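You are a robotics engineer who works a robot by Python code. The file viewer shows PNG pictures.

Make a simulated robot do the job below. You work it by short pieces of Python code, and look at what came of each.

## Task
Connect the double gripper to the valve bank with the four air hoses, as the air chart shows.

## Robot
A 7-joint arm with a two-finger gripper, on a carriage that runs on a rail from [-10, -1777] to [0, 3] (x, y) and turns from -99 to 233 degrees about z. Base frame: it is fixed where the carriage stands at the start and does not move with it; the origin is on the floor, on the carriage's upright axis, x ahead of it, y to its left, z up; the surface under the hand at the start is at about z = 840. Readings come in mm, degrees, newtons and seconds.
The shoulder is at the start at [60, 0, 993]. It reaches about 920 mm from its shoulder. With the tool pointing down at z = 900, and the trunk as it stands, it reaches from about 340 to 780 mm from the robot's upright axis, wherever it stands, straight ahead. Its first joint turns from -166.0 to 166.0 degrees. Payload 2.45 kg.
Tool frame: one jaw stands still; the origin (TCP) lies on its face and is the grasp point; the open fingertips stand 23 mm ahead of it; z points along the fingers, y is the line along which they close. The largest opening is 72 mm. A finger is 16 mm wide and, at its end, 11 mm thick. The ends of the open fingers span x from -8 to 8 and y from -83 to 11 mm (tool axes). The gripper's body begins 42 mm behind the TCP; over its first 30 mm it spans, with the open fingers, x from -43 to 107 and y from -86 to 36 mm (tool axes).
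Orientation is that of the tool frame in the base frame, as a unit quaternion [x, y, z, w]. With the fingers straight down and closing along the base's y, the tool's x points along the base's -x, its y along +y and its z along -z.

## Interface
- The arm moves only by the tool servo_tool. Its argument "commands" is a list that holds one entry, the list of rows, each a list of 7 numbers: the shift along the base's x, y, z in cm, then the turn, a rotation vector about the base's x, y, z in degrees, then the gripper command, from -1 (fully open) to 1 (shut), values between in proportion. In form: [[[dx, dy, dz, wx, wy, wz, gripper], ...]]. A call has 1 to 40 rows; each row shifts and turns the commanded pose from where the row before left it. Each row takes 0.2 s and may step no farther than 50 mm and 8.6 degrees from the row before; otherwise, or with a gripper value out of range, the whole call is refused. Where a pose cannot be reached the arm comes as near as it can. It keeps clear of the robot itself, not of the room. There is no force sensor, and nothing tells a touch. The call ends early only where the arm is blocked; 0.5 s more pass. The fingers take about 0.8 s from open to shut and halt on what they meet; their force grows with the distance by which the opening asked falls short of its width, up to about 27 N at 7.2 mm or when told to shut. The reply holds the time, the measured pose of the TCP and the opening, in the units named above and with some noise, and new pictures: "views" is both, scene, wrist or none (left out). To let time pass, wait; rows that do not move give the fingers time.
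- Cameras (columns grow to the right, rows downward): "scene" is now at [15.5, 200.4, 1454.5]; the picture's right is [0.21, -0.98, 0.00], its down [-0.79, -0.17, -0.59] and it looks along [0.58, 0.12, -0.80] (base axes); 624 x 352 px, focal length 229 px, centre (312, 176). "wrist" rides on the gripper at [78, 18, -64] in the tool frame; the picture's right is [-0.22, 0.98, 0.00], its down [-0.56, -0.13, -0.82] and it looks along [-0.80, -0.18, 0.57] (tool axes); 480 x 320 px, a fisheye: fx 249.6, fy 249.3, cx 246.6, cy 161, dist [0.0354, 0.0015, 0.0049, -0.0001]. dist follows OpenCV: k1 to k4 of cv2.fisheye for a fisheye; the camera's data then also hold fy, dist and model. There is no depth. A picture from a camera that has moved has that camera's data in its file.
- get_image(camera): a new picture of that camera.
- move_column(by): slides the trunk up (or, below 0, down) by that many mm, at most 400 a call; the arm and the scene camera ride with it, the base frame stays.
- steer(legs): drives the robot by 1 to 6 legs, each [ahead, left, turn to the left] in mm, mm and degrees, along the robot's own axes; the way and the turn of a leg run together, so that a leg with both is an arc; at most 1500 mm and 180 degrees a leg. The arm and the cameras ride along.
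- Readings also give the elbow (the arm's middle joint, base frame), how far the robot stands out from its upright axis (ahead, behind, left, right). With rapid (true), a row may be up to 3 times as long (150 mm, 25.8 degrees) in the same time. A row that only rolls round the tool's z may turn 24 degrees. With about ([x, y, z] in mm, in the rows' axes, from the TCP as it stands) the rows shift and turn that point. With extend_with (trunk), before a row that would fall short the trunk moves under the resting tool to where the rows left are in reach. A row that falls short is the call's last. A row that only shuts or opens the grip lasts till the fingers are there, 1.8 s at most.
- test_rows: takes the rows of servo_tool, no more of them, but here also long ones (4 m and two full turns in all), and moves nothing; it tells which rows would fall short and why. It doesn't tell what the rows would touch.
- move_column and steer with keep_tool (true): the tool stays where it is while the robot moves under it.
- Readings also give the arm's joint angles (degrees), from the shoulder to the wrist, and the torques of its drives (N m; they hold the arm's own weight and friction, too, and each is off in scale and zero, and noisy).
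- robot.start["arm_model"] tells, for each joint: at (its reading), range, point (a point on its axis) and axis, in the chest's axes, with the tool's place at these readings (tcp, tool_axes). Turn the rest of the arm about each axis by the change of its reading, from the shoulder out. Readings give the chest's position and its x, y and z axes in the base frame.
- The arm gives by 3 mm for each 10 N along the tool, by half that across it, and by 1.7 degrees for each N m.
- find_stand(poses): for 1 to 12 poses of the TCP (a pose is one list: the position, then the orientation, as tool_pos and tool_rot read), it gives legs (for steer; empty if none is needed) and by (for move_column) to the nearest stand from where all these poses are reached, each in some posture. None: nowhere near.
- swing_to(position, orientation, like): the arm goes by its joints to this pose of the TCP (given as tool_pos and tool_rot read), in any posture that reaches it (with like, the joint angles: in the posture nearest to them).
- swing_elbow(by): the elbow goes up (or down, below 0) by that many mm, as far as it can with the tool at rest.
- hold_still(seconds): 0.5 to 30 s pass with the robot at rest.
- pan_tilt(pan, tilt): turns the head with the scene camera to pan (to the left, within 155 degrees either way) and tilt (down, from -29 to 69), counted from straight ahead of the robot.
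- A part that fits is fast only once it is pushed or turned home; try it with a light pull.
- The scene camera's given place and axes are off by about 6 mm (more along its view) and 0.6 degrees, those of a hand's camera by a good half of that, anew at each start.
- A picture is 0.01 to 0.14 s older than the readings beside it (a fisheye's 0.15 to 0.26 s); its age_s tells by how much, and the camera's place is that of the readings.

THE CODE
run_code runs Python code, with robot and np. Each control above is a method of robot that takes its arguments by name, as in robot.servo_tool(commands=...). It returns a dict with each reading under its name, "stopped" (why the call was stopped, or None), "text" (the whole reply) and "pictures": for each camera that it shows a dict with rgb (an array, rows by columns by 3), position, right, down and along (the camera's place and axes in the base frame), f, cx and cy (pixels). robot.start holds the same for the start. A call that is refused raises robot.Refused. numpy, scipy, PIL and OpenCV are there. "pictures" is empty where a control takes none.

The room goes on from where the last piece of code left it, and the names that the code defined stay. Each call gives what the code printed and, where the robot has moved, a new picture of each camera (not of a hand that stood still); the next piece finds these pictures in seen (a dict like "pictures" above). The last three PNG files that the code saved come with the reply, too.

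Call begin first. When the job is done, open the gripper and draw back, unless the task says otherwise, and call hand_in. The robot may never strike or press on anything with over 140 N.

Request:
begin()

```text
The code runs in /workdir/runs/start0.
time_s: 0.0
tool_pos: [445.6, -139.3, 1165.2]
tool_rot: [0.0, 1.0, 0.0, 0.0]
width: 71.8
joint angles: [7.9, 7.2, -13.6, 97.5, -24.8, 90.0, -48.4]
joint torques: [-0.48, -14.37, -0.22, -8.31, -0.12, -0.08, 0.07]
elbow: [144.2, -20.6, 1392.8]
trunk travel left (down, up): [-476.0, 114.0]
robot x, y, heading: [-5.7, -1.9, -0.1]
stands out: [511.0, 228.0, 231.0, 1988.0]
chest position: [-0.2, -0.5, 994.5]
chest axes: [[1.0, 0.0, 0.0], [0.0, 1.0, 0.0], [0.0, 0.0, 1.0]]
head pan, tilt: [11.9, 53.5]
at 0 s; pictures: scene, wrist
```

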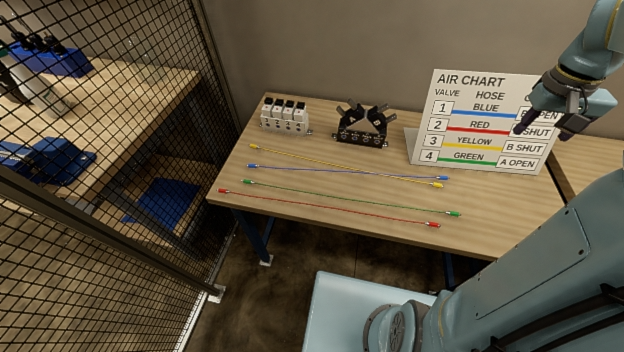

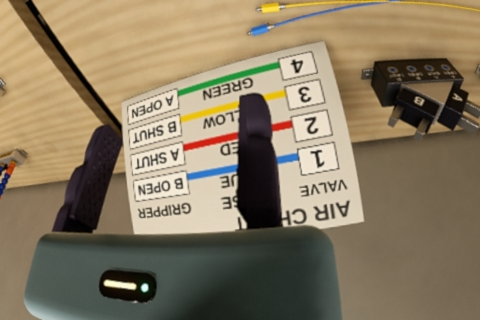

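```python
import numpy as np, cv2, json
from PIL import Image
s=robot.start
for k,v in s.items():
    if k!='pictures': print(k,v)
for k,v in s['pictures'].items():
    print(k,{a:b for a,b in v.items() if a!='rgb'})
im=s['pictures']['scene']['rgb']
Image.fromarray(im[60:260,190:570]).resize((1520,800),Image.LANCZOS).save('a.png')
im=s['pictures']['wrist']['rgb']
Image.fromarray(im[::-1,::-1]).resize((1440,960),Image.LANCZOS).save('b.png')
```

```text
stopped None
text time_s: 0.0
tool_pos: [445.6, -139.3, 1165.2]
tool_rot: [0.0, 1.0, 0.0, 0.0]
width: 71.8
joint angles: [7.9, 7.2, -13.6, 97.5, -24.8, 90.0, -48.4]
joint torques: [-0.48, -14.37, -0.22, -8.31, -0.12, -0.08, 0.07]
elbow: [144.2, -20.6, 1392.8]
trunk travel left (down, up): [-476.0, 114.0]
robot x, y, heading: [-5.7, -1.9, -0.1]
stands out: [511.0, 228.0, 231.0, 1988.0]
chest position: [-0.2, -0.5, 994.5]
chest axes: [[1.0, 0.0, 0.0], [0.0, 1.0, 0.0], [0.0, 0.0, 1.0]]
head pan, tilt: [11.9, 53.5]
time_s 0.0
tool_pos [445.6, -139.3, 1165.2]
tool_rot [0.0, 1.0, 0.0, 0.0]
width 71.8
joint angles [7.9, 7.2, -13.6, 97.5, -24.8, 90.0, -48.4]
joint torques [-0.48, -14.37, -0.22, -8.31, -0.12, -0.08, 0.07]
elbow [144.2, -20.6, 1392.8]
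trunk travel left (down, up) [-476.0, 114.0]
robot x, y, heading [-5.7, -1.9, -0.1]
stands out [511.0, 228.0, 231.0, 1988.0]
chest position [-0.2, -0.5, 994.5]
chest axes [[1.0, 0.0, 0.0], [0.0, 1.0, 0.0], [0.0, 0.0, 1.0]]
head pan, tilt [11.9, 53.5]
arm_model {'at': [7.92, 7.15, -13.56, 97.51, -24.84, 90.03, -48.37], 'range': [[-164.0, 164.0], [-84.0, 118.0], [-147.0, 147.0], [2.0, 147.0], [-164.0, 164.0], [-164.0, 164.0], [-172.0, 172.0]], 'point': [[60.0, 0.0, -168.4], [60.0, 0.0, 0.0], [75.0, -2.1, 120.8], [145.4, -20.9, 398.1], [247.9, -60.7, 409.2], [446.1, -140.0, 354.2], [446.1, -140.0, 284.2]], 'axis': [[0.0, 0.0, -1.0], [0.1379, 0.9905, 0.0], [0.1233, -0.0172, 0.9922], [0.3644, 0.9308, -0.0292], [0.899, -0.3598, -0.2497], [0.6477, 0.575, -0.4999], [0.0002, 0.0002, -1.0]], 'slides': [False, False, False, False, False, False, False], 'tcp': [446.1, -140.0, 172.6], 'tool_axes': [[-1.0, 0.0005, -0.0002], [0.0005, 1.0, 0.0002], [0.0002, 0.0002, -1.0]]}
scene {'position': array([  15.5,  200.4, 1454.5]), 'right': array([ 0.2062, -0.9785,  0.    ]), 'down': array([-0.7867, -0.1658, -0.5947]), 'along': array([ 0.5819,  0.1227, -0.8039]), 'f': 228.6, 'cx': 312.0, 'cy': 176.0, 'age_s': 0.051}
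wrist {'position': array([ 368.6, -121.8, 1229. ]), 'right': array([2.179e-01, 9.759e-01, 3.000e-04]), 'down': array([ 0.5585, -0.1249,  0.82  ]), 'along': array([ 0.8004, -0.1785, -0.5723]), 'f': 249.6, 'cx': 246.6, 'cy': 161.0, 'fy': 249.3, 'dist': array([ 0.0354,  0.0015,  0.0049, -0.0001]), 'model': 'fisheye', 'age_s': 0.204}
at 0 s; pictures: a.png, b.png
```

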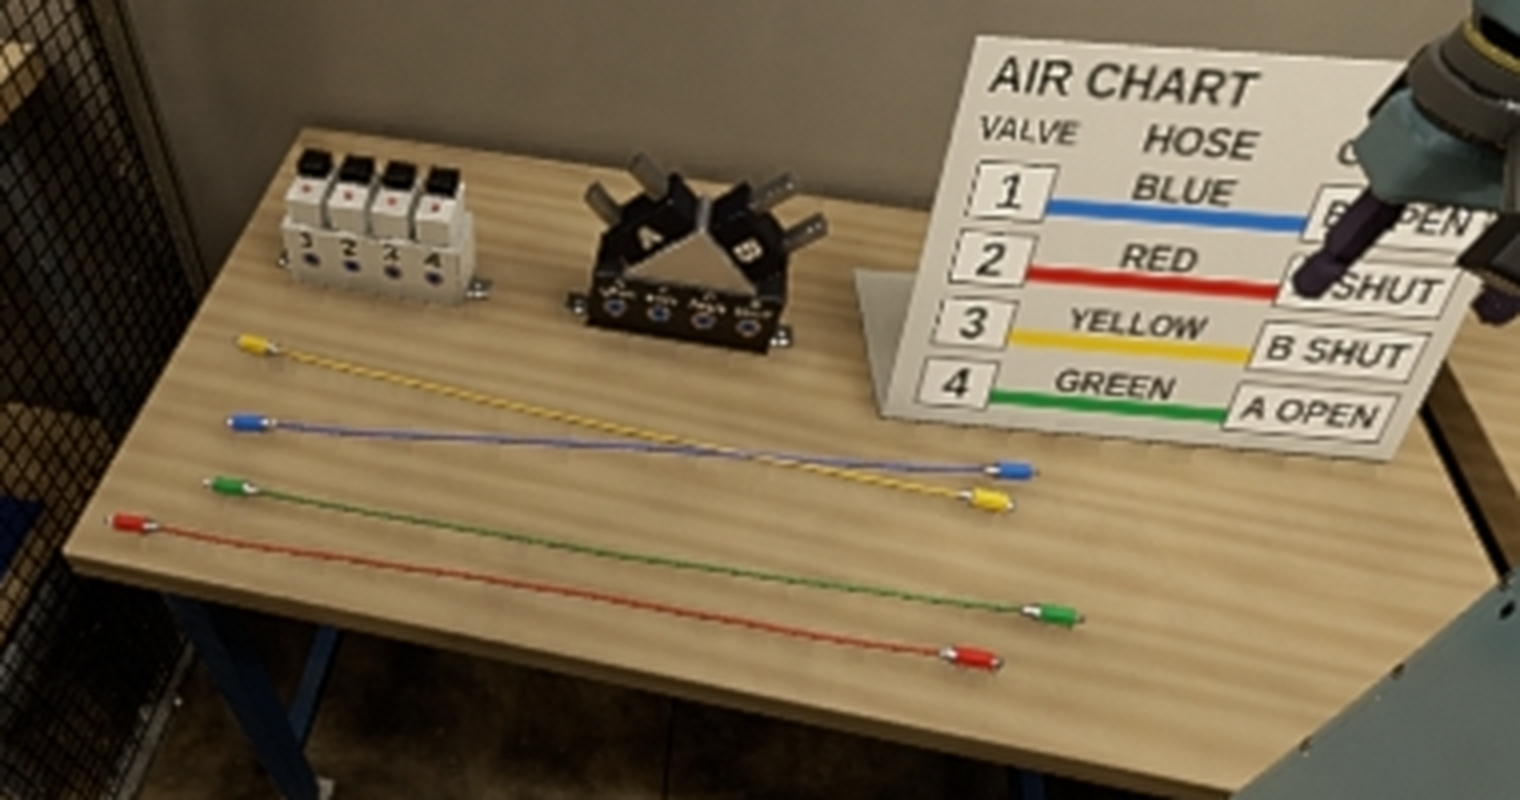

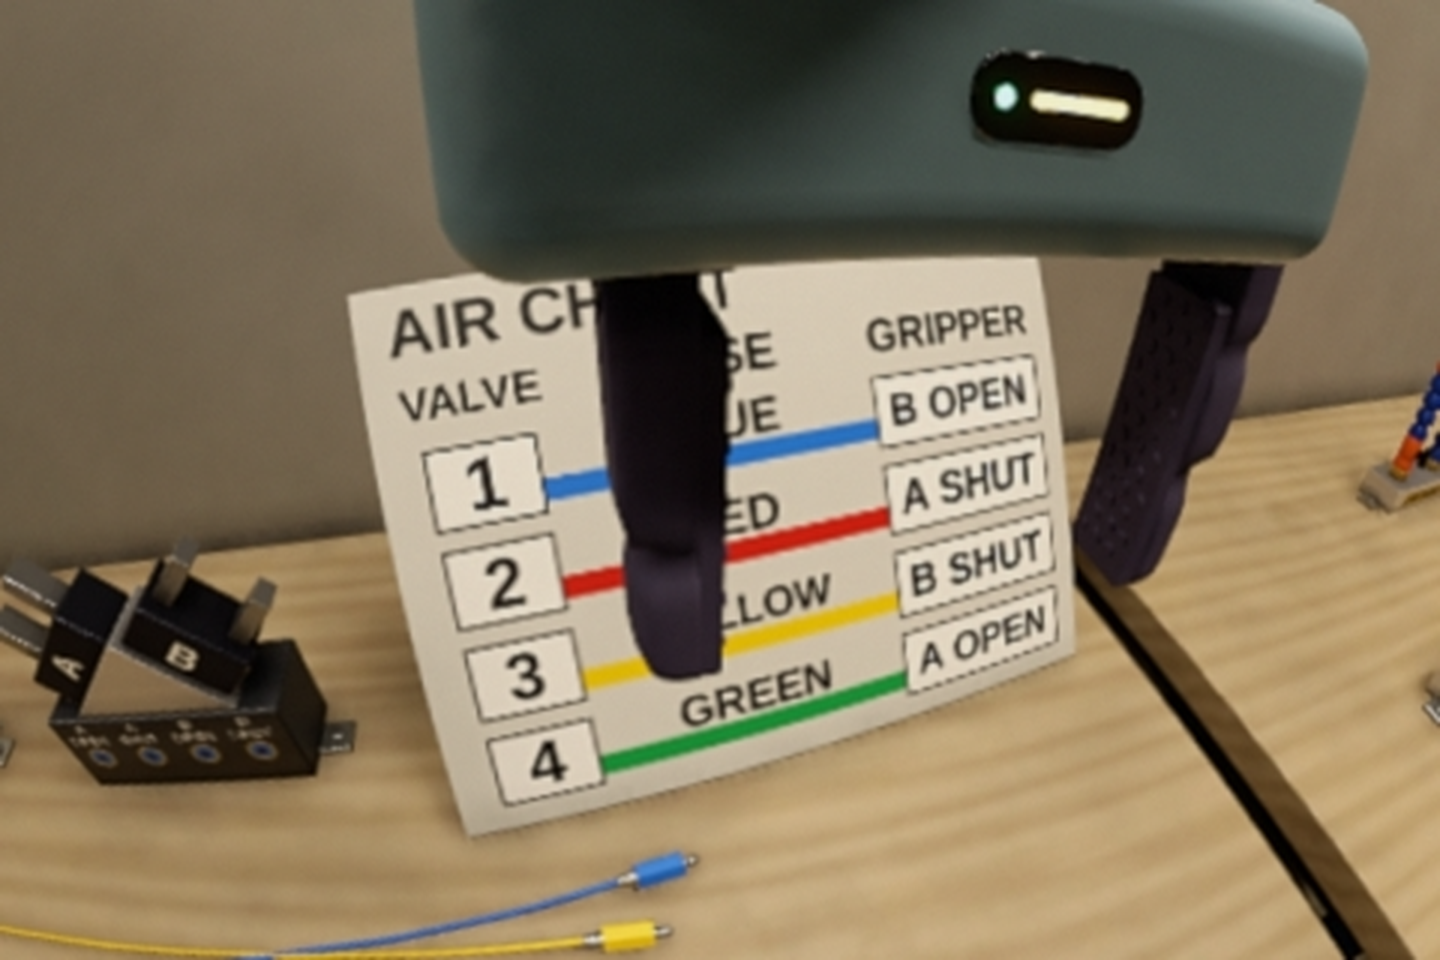

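```python
from scipy.spatial.transform import Rotation as Rot
np.set_printoptions(precision=1,suppress=True,linewidth=160)
def ray(p,u,v):
    if p.get('model')=='fisheye':
        K=np.array([[p['f'],0,p['cx']],[0,p['fy'],p['cy']],[0,0,1.]])
        x=(u-p['cx'])/p['f']; y=(v-p['cy'])/p['fy']
        td=np.hypot(x,y); k=p['dist']; t=td
        for _ in range(20):
            t=td/(1+k[0]*t**2+k[1]*t**4+k[2]*t**6+k[3]*t**8)
        s=np.sin(t)/td if td>1e-9 else 1
        d=p['right']*x*s+p['down']*y*s+p['along']*np.cos(t)
    else:
        d=p['right']*(u-p['cx'])/p['f']+p['down']*(v-p['cy'])/p['f']+p['along']
    return np.array(p['position'],float),d/np.linalg.norm(d)
def onz(p,u,v,z):
    o,d=ray(p,u,v); return o+d*(z-o[2])/d[2]
def proj(p,X):
    X=np.asarray(X,float); q=X-p['position']
    x=q@p['right'];y=q@p['down'];z=q@p['along']
    if p.get('model')=='fisheye':
        r=np.hypot(x,y); t=np.arctan2(r,z);k=p['dist']
        td=t*(1+k[0]*t**2+k[1]*t**4+k[2]*t**6+k[3]*t**8)
        return np.stack([p['cx']+p['f']*td*x/r,p['cy']+p['fy']*td*y/r],-1)
    return np.stack([p['cx']+p['f']*x/z,p['cy']+p['f']*y/z],-1)
def tri(rays):
    A=np.zeros((3,3));b=np.zeros(3)
    for o,d in rays:
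        M=np.eye(3)-np.outer(d,d);A+=M;b+=M@o
    X=np.linalg.solve(A,b)
    return X,[np.linalg.norm(np.cross(X-o,d)) for o,d in rays]
p=s['pictures']['scene']
for n,(u,v,z) in dict(yL=(255,346,846),bL=(250,423,846),gL=(228,487,846),rL=(130,522,846),bR=(1015,470,846),yR=(992,499,846),gR=(1058,615,846),rR=(977,657,846),
  vbL=(290,280,840),vbR=(460,305,840),gbL=(588,325,840),gbR=(768,352,840),tabFL=(65,552,840),tabBL=(303,128,840),chL=(882,415,840),chR=(1393,460,840),tabR=(1500,575,840)).items():
    print(n,onz(p,190+u/4-.5,60+v/4-.5,z))
```

```text
yL [545.4 532.3 846. ]
bL [458.4 504.1 846. ]
gL [391.2 497.6 846. ]
rL [343.2 560.9 846. ]
bR [ 541.3 -131.4  846. ]
yR [ 507.  -109.6  846. ]
gR [ 408.5 -145.5  846. ]
rR [361.3 -83.5 846. ]
vbL [642.5 533.7 840. ]
vbR [642.7 362.1 840. ]
gbL [641.3 237.8 840. ]
gbR [640.9  70.6 840. ]
tabFL [310. 602. 840.]
tabBL [889.3 604.5 840. ]
chL [584.9 -28.8 840. ]
chR [ 622.9 -446.8  840. ]
tabR [ 518.4 -486.5  840. ]
at 0 s; pictures: none, as the robot has not moved
```

```python
ST={'r':s,'g':-1.0}
def cur():
    r=ST['r']; return np.array(r['tool_pos'],float),Rot.from_quat(r['tool_rot'])
ST['cp'],ST['cR']=cur()
R0=Rot.from_quat([0,1,0,0])
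def ori(yaw=0,tilt=0,roll=0):
    # plug direction (-tool x) at heading yaw; tilt>0: fingers lean forward (body back)
    return Rot.from_euler('z',yaw,degrees=True)*Rot.from_euler('x',roll,degrees=True)*Rot.from_euler('y',-tilt,degrees=True)*R0
def gw(w): return float(np.clip(1-2*w/72.,-1,1))
def mkrows(p0,Ra,p1,Rb,g,step=25,astep=6,n=None):
    dp=np.array(p1,float)-p0; rv=(Rb*Ra.inv()).as_rotvec(degrees=True)
    if n is None: n=max(1,int(np.ceil(max(np.linalg.norm(dp)/step,np.linalg.norm(rv)/astep))))
    return [list(map(float,np.r_[dp/10/n,rv/n,g])) for _ in range(n)]
def send(rows,views='none',**kw):
    for i in range(0,len(rows),40):
        last=i+40>=len(rows)
        r=robot.servo_tool(commands=[rows[i:i+40]],views=views if last else 'none',**kw)
        ST['r']=r
        if r['stopped']:
            print('STOPPED',r['stopped']); ST['cp'],ST['cR']=cur(); return r
        for w in rows[i:i+40]:
            ST['cp']=ST['cp']+np.array(w[:3])*10; ST['cR']=Rot.from_rotvec(w[3:6],degrees=True)*ST['cR']; ST['g']=w[6]
    return r
def rep(t=''):
    p,R=cur(); r=ST['r']
    print(t,'pos',p,'err',p-ST['cp'],'rerr',(R*ST['cR'].inv()).as_rotvec(degrees=True),'w',r['width'],'q',np.array(r['joint angles']),'t',r['time_s'])
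def go(p=None,R=None,g=None,step=25,astep=6,views='none',n=None,quiet=False,**kw):
    p=ST['cp'] if p is None else p; R=ST['cR'] if R is None else R; g=ST['g'] if g is None else g
    r=send(mkrows(ST['cp'],ST['cR'],p,R,g,step,astep,n),views,**kw)
    if not quiet: rep()
    return r
def sync(r):
    ST['r']=r; ST['cp'],ST['cR']=cur()
def test(p,R):
    return robot.test_rows(commands=[mkrows(ST['cp'],ST['cR'],p,R,ST['g'],50,8)])['text']
PICS={}
def snap(name,cam='wrist'):
    r=robot.get_image(camera=cam); p=r['pictures'][cam]; p=dict(p)
    if 'tool_pos' in r: p['tp']=np.array(r['tool_pos']);p['tR']=Rot.from_quat(r['tool_rot'])
    else: p['tp'],p['tR']=cur()
    p['cp']=ST['cp'].copy();p['cR']=ST['cR']
    PICS[name]=p; return p
def show(p,fn,box=None,sc=3,flip=None,marks=None,grid=True,gamma=1.0):
    im=p['rgb']; H,W=im.shape[:2]
    if gamma!=1: im=(255*(im/255.)**gamma).astype(np.uint8)
    if flip is None: flip=p.get('model')=='fisheye'
    x0,y0,x1,y1=box if box is not None else (0,0,W,H)
    x0=max(0,int(x0));y0=max(0,int(y0));x1=min(W,int(x1));y1=min(H,int(y1))
    c=cv2.resize(np.ascontiguousarray(im[y0:y1,x0:x1]),None,fx=sc,fy=sc,interpolation=cv2.INTER_CUBIC)
    if flip: c=np.ascontiguousarray(c[::-1,::-1])
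    def T(u,v):
        a=(u-x0+.5)*sc-.5;b=(v-y0+.5)*sc-.5
        if flip: a=c.shape[1]-1-a;b=c.shape[0]-1-b
        return int(round(a)),int(round(b))
    if grid:
        st=50 if sc<=3 else (20 if sc<=6 else 10)
        for u in range((x0//st+1)*st,x1,st):
            a,_=T(u,0); cv2.line(c,(a,0),(a,8),(0,255,255),1); cv2.putText(c,str(u),(a-14,22),0,0.45,(0,255,255),1)
        for v in range((y0//st+1)*st,y1,st):
            _,b=T(0,v); cv2.line(c,(0,b),(8,b),(0,255,255),1); cv2.putText(c,str(v),(10,b+5),0,0.45,(0,255,255),1)
    for m in (marks if marks is not None else []):
        cv2.drawMarker(c,T(*m),(255,0,255),cv2.MARKER_CROSS,9,1)
    if fn: Image.fromarray(c).save(fn)
    return c
print(test([480,150,1000],ori()))
go([445,150,1165],ori(),step=40)
go([490,160,980],ori(),step=30)
p=snap('g1'); show(p,'a.png')
print(robot.get_image(camera='wrist')['text'])
```

```text
every row is in reach
 pos [ 445.5  149.5 1166.8] err [ 0.5 -0.5  1.8] rerr [-0.1  0.  -0.1] w 71.8 q [-16.7   7.3   5.2  97.  -27.5  90.4  -4.7] t 2.1
 pos [489.4 159.5 982.2] err [-0.6 -0.5  2.2] rerr [0. 0. 0.] w 71.8 q [-16.7  22.8   4.6 109.4 -17.2  55.9   7.7] t 4.0
taken
at 4 s; pictures: scene, wrist, a.png
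```

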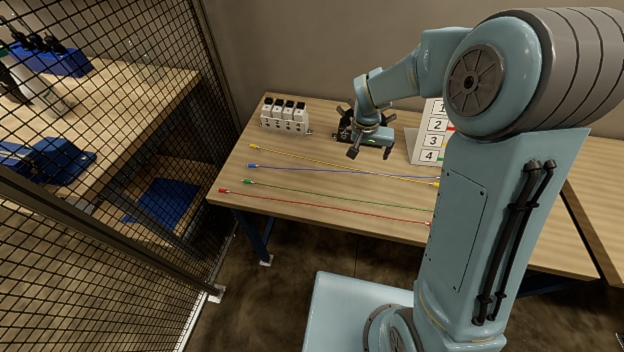

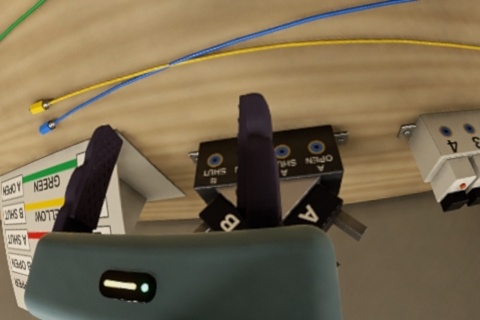

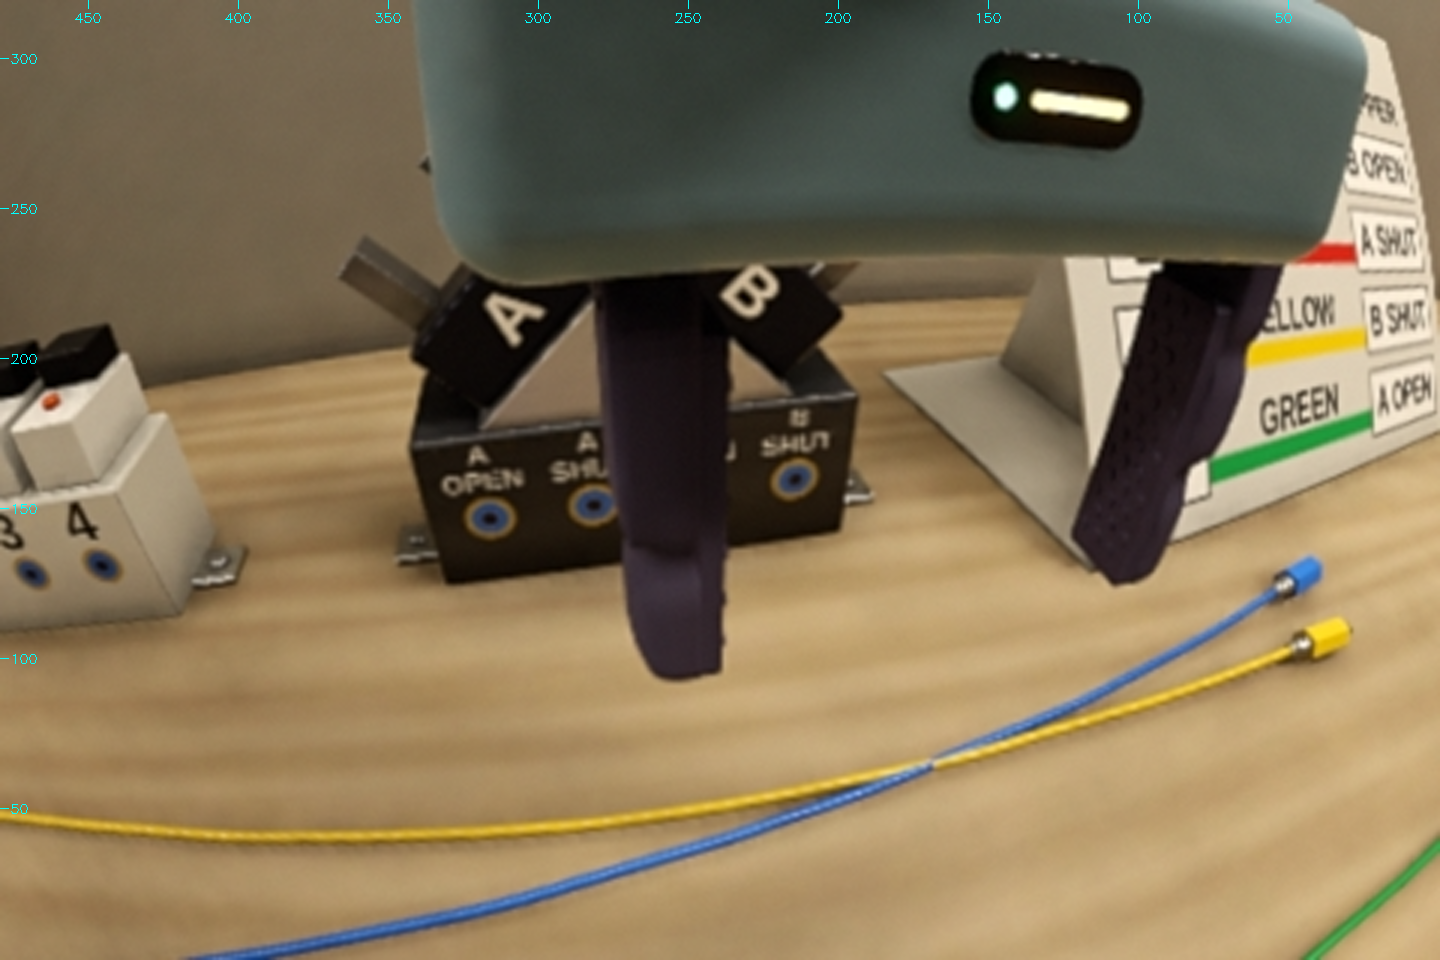

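```python
def still(n=2): 
    return send([[0,0,0,0,0,0,ST['g']]]*n)
views=[('g2',[560,200,920],ori()),('g3',[560,110,920],ori(0,10)),('g4',[540,260,930],ori(-25,10)),('g5',[540,330,930],ori(0,10)),]
out=[]
for n,pp,R in views:
    print(test(pp,R))
    go(pp,R); still(); p=snap(n); out.append(show(p,None,sc=2))
Image.fromarray(np.vstack([np.hstack(out[:2]),np.hstack(out[2:])])).save('a.png')
for pp in ([600,505,890],[610,505,890]):
    for t in (0,15,25):
        print(pp,t,test(pp,ori(0,t)))
```

```text
every row is in reach
 pos [560.9 198.7 921.7] err [ 0.9 -1.3  1.7] rerr [0. 0. 0.] w 71.8 q [-19.   37.1   4.   95.7 -18.   55.3   9.7] t 5.5
every row is in reach
 pos [560.5 108.2 918.8] err [ 0.5 -1.8 -1.2] rerr [0.1 0.  0. ] w 71.8 q [-11.4  31.2   2.2 108.6 -15.4  35.6   9. ] t 7.3
every row is in reach
 pos [540.2 258.5 930.7] err [ 0.2 -1.5  0.7] rerr [ 0.   0.1 -0.2] w 71.8 q [-37.9  35.5 -10.   98.1 -16.1  48.   45.1] t 9.7
every row is in reach
 pos [540.2 328.  929.9] err [ 0.2 -2.  -0.1] rerr [-0.2 -0.1  0.1] w 71.8 q [-37.4  38.5  -1.9  91.2 -20.2  49.4  28. ] t 11.6
[600, 505, 890] 0 would fall short: row 4 (row 4: the arm is stretched; short by 8.0 mm and 1.0 degrees; no clear posture reaches the last pose from here; it does with the tool turned by [30.0, 0.0, 0.0] degrees about the base axes; with extend_with the robot looks for a place from which the rows are in reach)
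[600, 505, 890] 15 every row is in reach
[600, 505, 890] 25 every row is in reach
[610, 505, 890] 0 would fall short: row 4 (row 4: the arm is stretched; short by 16.0 mm and 1.0 degrees; no clear posture reaches the last pose from here; it does with the tool turned by [21.0, -21.0, 0.0] degrees about the base axes; with extend_with the robot looks for a place from which the rows are in reach)
[610, 505, 890] 15 every row is in reach
[610, 505, 890] 25 every row is in reach
at 12 s; pictures: scene, wrist, a.png
```

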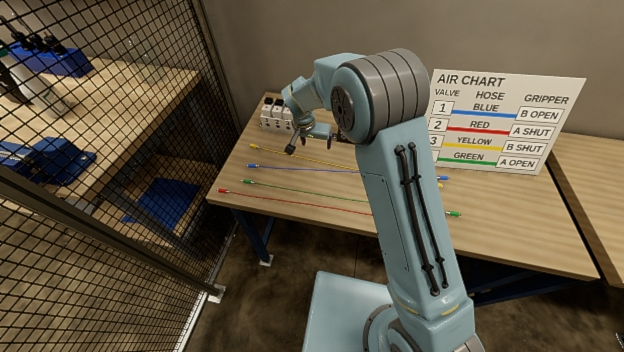

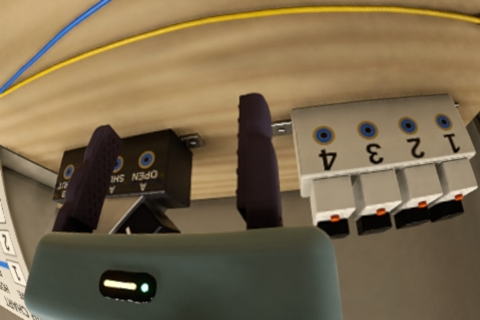

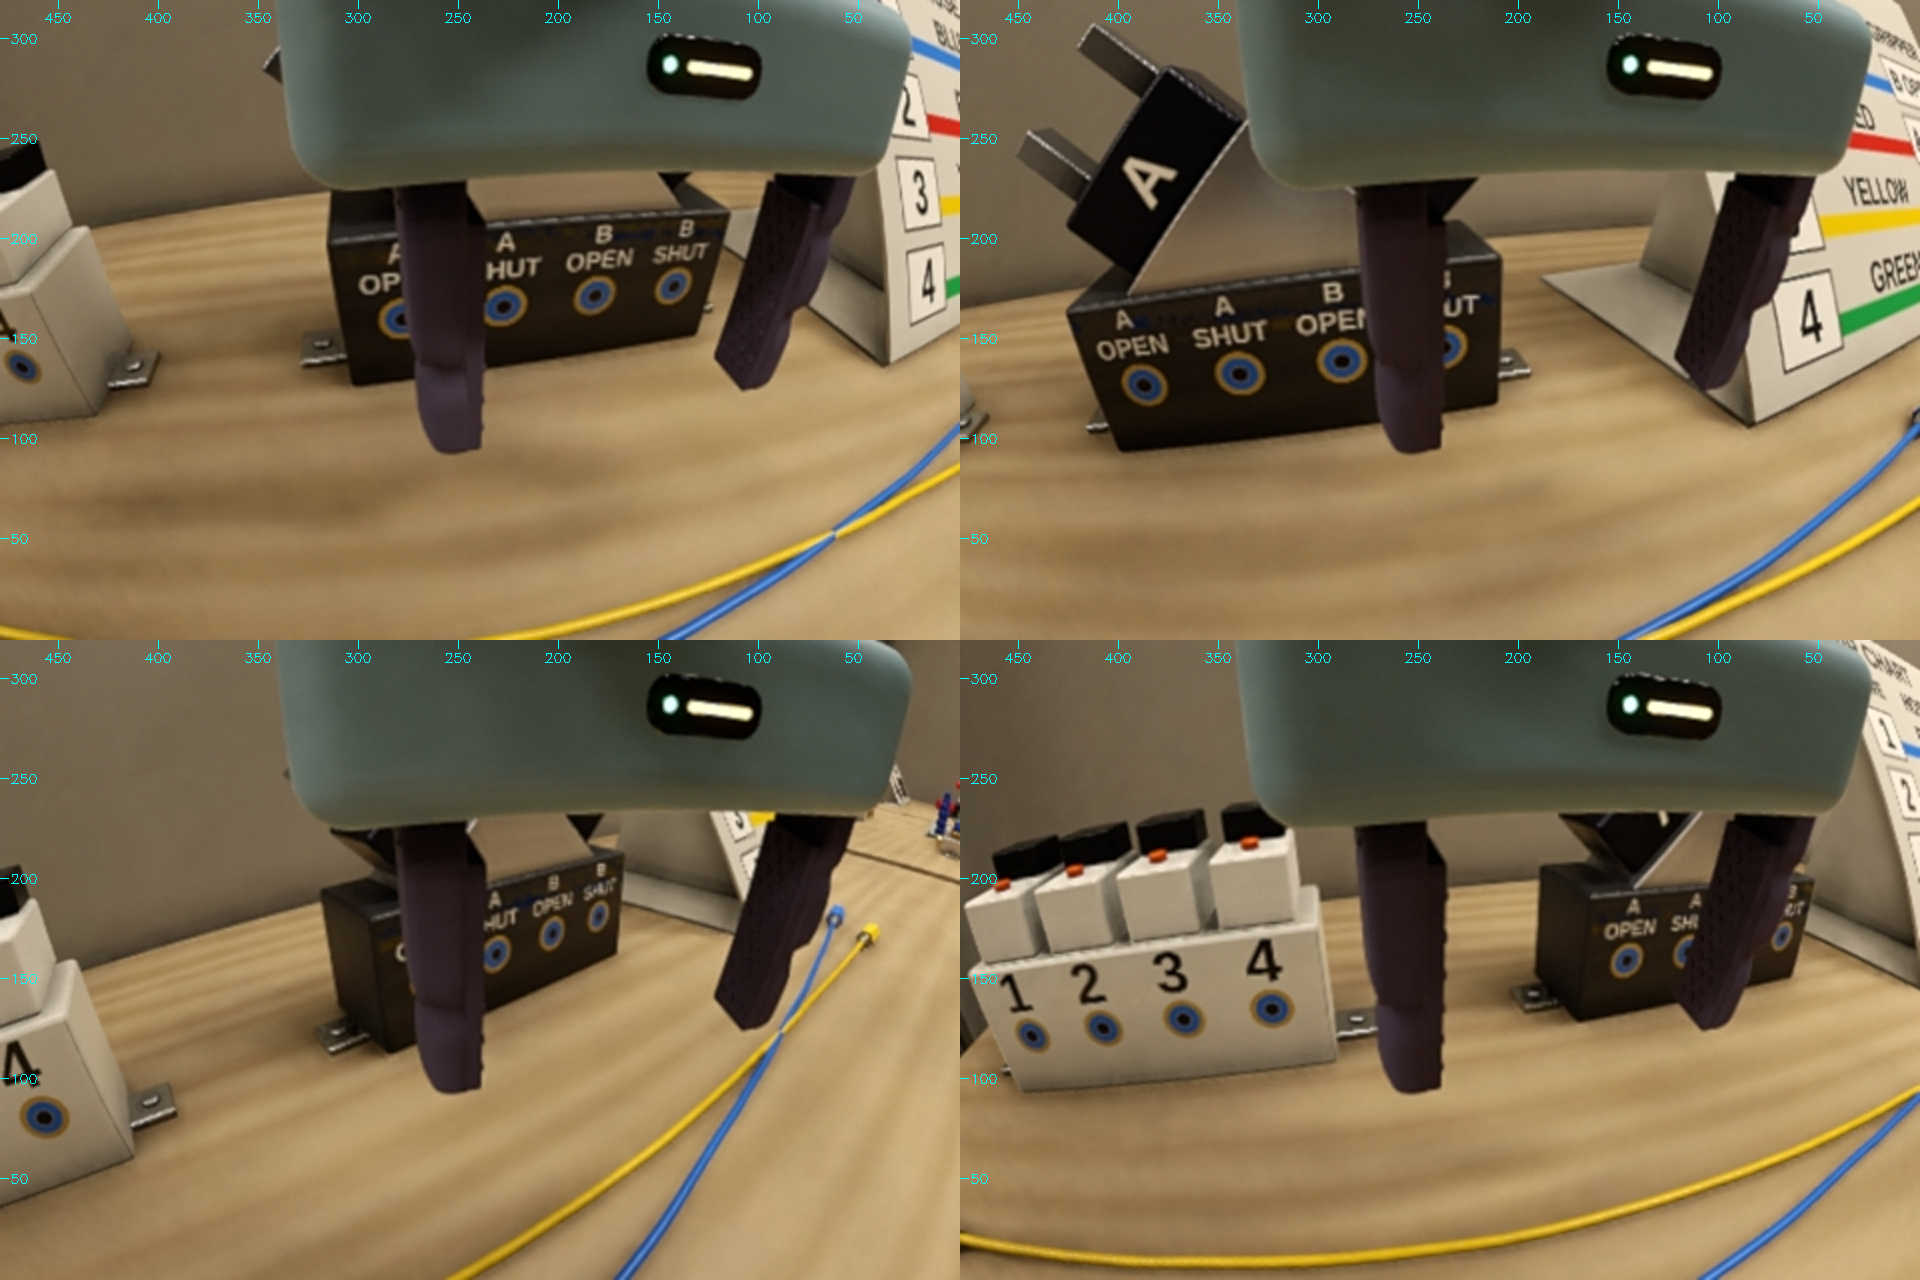

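```python
views=[('v1',[550,400,930],ori(0,20)),('v2',[560,480,925],ori(0,15)),('v3',[550,400,940],ori(40,10)),('v4',[540,330,940],ori(35,0,0)),
('v5',[530,330,960],ori(0,15,20)),('v6',[530,300,970],ori(0,15,-20)),('v7',[540,140,940],ori(40,10,0)),('v8',[540,170,950],ori(0,25,0))]
out=[]
for n,pp,R in views:
    t=test(pp,R); print(n,t)
    if 'every row' not in t: continue
    go(pp,R); still(); p=snap(n); out.append(show(p,None,sc=2))
for k,f in zip((0,4),('a.png','b.png')):
    o=out[k:k+4]
    while len(o)<4:o.append(o[0]*0)
    Image.fromarray(np.vstack([np.hstack(o[:2]),np.hstack(o[2:])])).save(f)
```

```text
v1 every row is in reach
 pos [548.6 398.6 931.8] err [-1.4 -1.4  1.8] rerr [-0.1  0.2 -0. ] w 71.8 q [-47.9  42.8  -8.   84.3 -24.4  45.6  39.6] t 13.2
v2 every row is in reach
 pos [559.8 478.5 924. ] err [-0.2 -1.5 -1. ] rerr [-0.2 -0.1 -0.1] w 71.8 q [-49.3  53.7  -5.6  61.6 -25.3  64.1  33. ] t 14.9
v3 every row is in reach
 pos [548.5 399.2 939.5] err [-1.5 -0.8 -0.5] rerr [ 0.1 -0.1 -0.1] w 71.8 q [-32.7  43.7  11.1  79.6 -25.   55.4  -8.3] t 17.4
v4 every row is in reach
 pos [539.5 327.6 939.7] err [-0.5 -2.4 -0.3] rerr [ 0.2  0.1 -0.2] w 71.8 q [-28.4  40.9   9.8  84.3 -25.2  64.8 -12.3] t 18.9
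v5 every row is in reach
 pos [529.6 328.4 959.6] err [-0.4 -1.6 -0.4] rerr [-0.   0.1  0.1] w 71.8 q [-26.   31.1   8.9 102.8   1.7  26.7  21.4] t 21.6
v6 every row is in reach
 pos [529.7 298.2 968.8] err [-0.3 -1.8 -1.2] rerr [ 0.1 -0.   0.2] w 71.8 q [-51.7  37.4 -17.6  90.3 -34.8  63.9  27.9] t 23.9
v7 every row is in reach
 pos [539.7 137.6 938.2] err [-0.3 -2.4 -1.8] rerr [ 0.1  0.  -0.1] w 71.8 q [ -5.2  28.6  12.3 109.7 -12.8  38.5 -32. ] t 26.6
v8 every row is in reach
 pos [540.8 168.9 948.2] err [ 0.8 -1.1 -1.8] rerr [ 0.   0.  -0.1] w 71.8 q [-37.1  26.  -18.2 116.6  -9.3  17.6  22.4] t 29.2
at 30 s; pictures: scene, wrist, a.png, b.png
```

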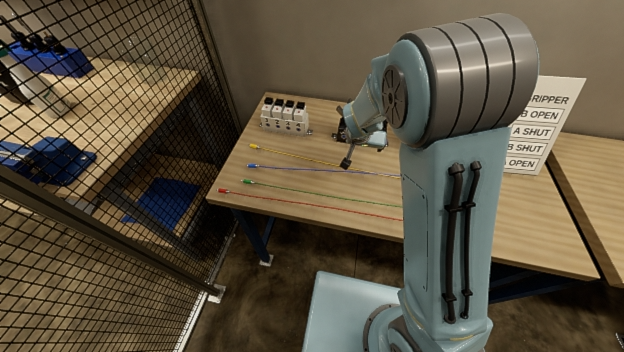

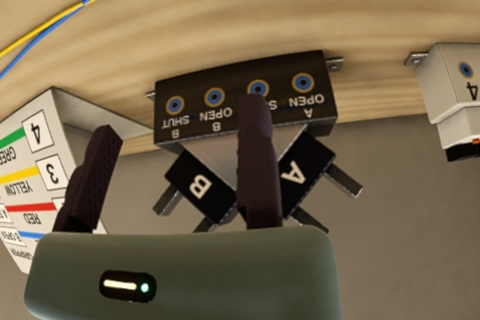

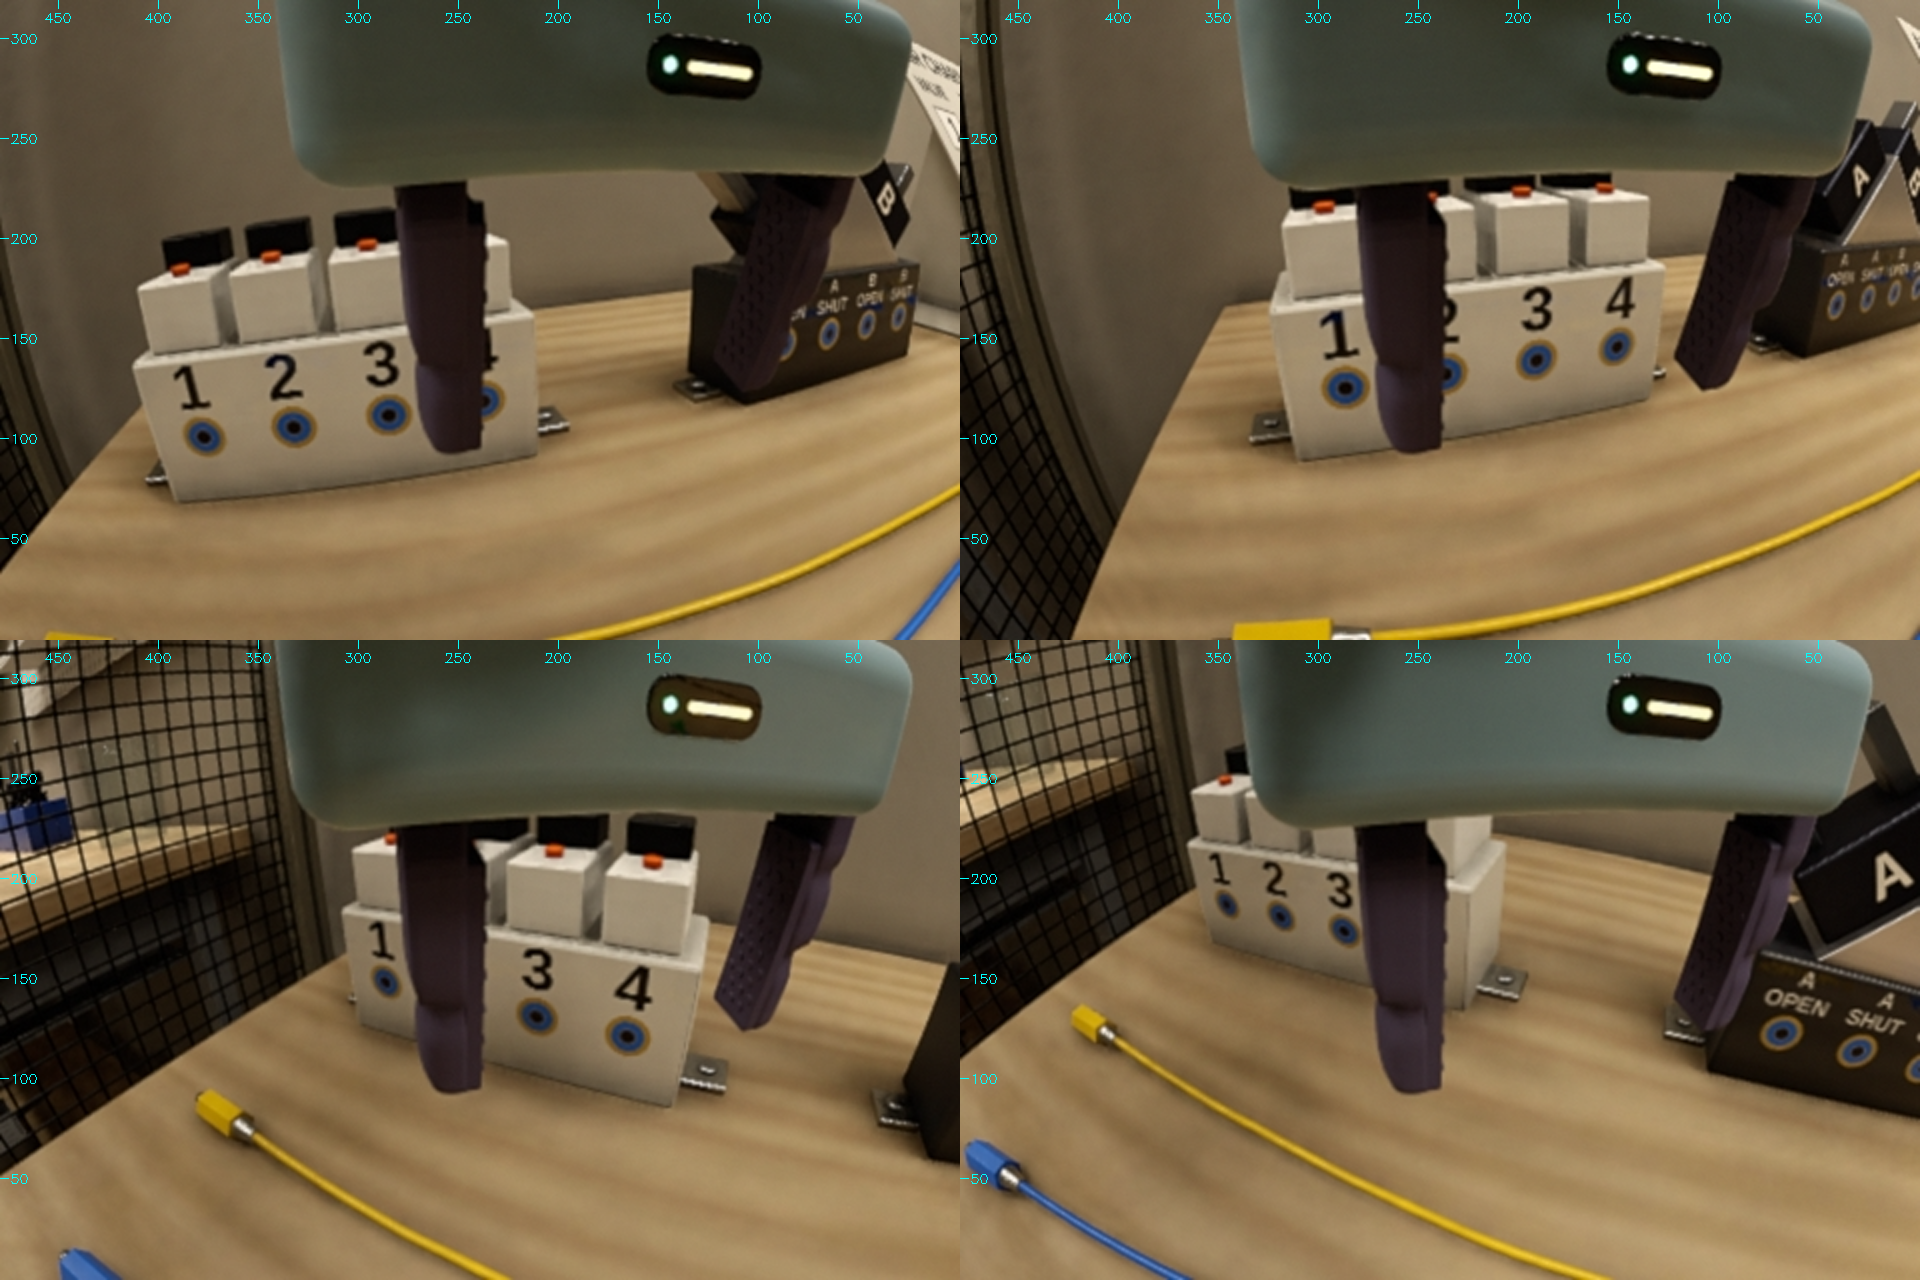

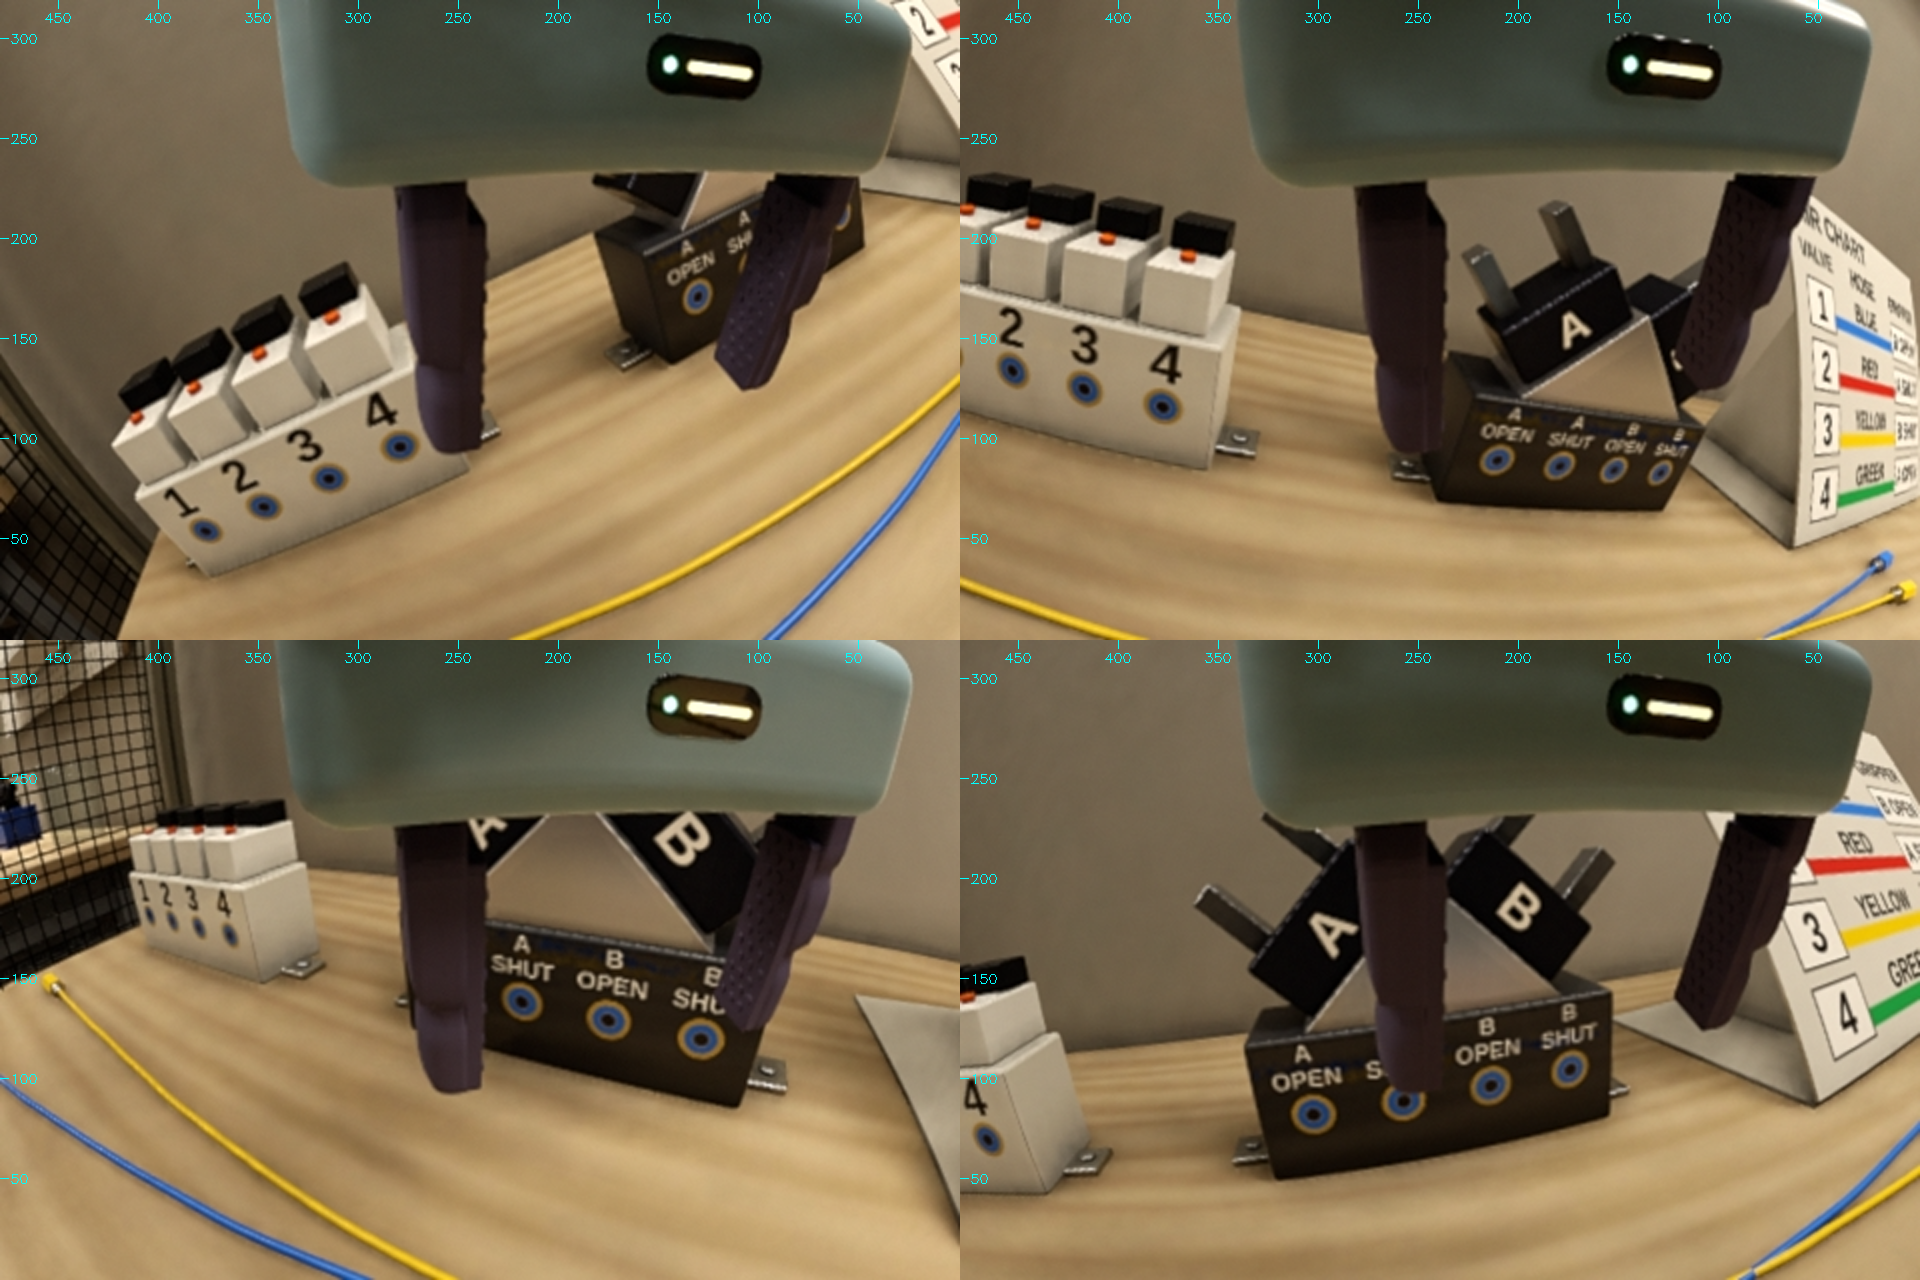

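```python
def un2(a,b): return (479-(a%960)/2+.25, 319-(b%640)/2+.25)
man={'V1':[('v1',204,436),('g5',1031,1035),('v2',1345,387),('v3',385,982)],'V4':[('g5',1271,1008),('v2',1617,346),('v3',627,1036),('v5',400,446)],
'G1':[('g3',1144,384),('v8',1313,1113),('v4',1781,1033),('v6',1497,459)],'G4':[('g2',673,286),('v8',1569,1069),('v7',700,1039),('v6',1660,472)]}
P={}
for k,l in man.items():
    X,e=tri([ray(PICS[n],*un2(a,b)) for n,a,b in l]); P[k]=X; print(k,X,np.array(e))
for b in 'VG':
    for i in (2,3): P[b+str(i)]=P[b+'1']+(P[b+'4']-P[b+'1'])*(i-1)/3
def rect(p,C,ea,eb,ha,hb,res):
    a=np.arange(-ha,ha+1e-6,res);b=np.arange(-hb,hb+1e-6,res)
    X=np.asarray(C,float)+a[None,:,None]*np.asarray(ea,float)+b[:,None,None]*np.asarray(eb,float)
    uv=proj(p,X).astype(np.float32)
    return cv2.remap(p['rgb'],uv[...,0],uv[...,1],cv2.INTER_CUBIC),uv
rows=[]
for n in PICS:
    rows.append(np.hstack([rect(PICS[n],P[k],[0,-1,0],[0,0,-1],14,14,0.25)[0] for k in sorted(P)]))
Image.fromarray(np.vstack(rows)).save('a.png')
print(list(PICS),sorted(P))
```

```text
V1 [639.2 496.  874.7] [0.1 1.3 0.7 1. ]
V4 [638.4 377.4 874.6] [1.2 0.5 1.  0.9]
G1 [640.7 206.8 872.7] [0.  1.1 1.3 0.8]
G4 [638.1  88.1 873.5] [0.1 1.4 0.9 0.6]
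['g1', 'g2', 'g3', 'g4', 'g5', 'v1', 'v2', 'v3', 'v4', 'v5', 'v6', 'v7', 'v8'] ['G1', 'G2', 'G3', 'G4', 'V1', 'V2', 'V3', 'V4']
at 30 s; pictures: a.png
```

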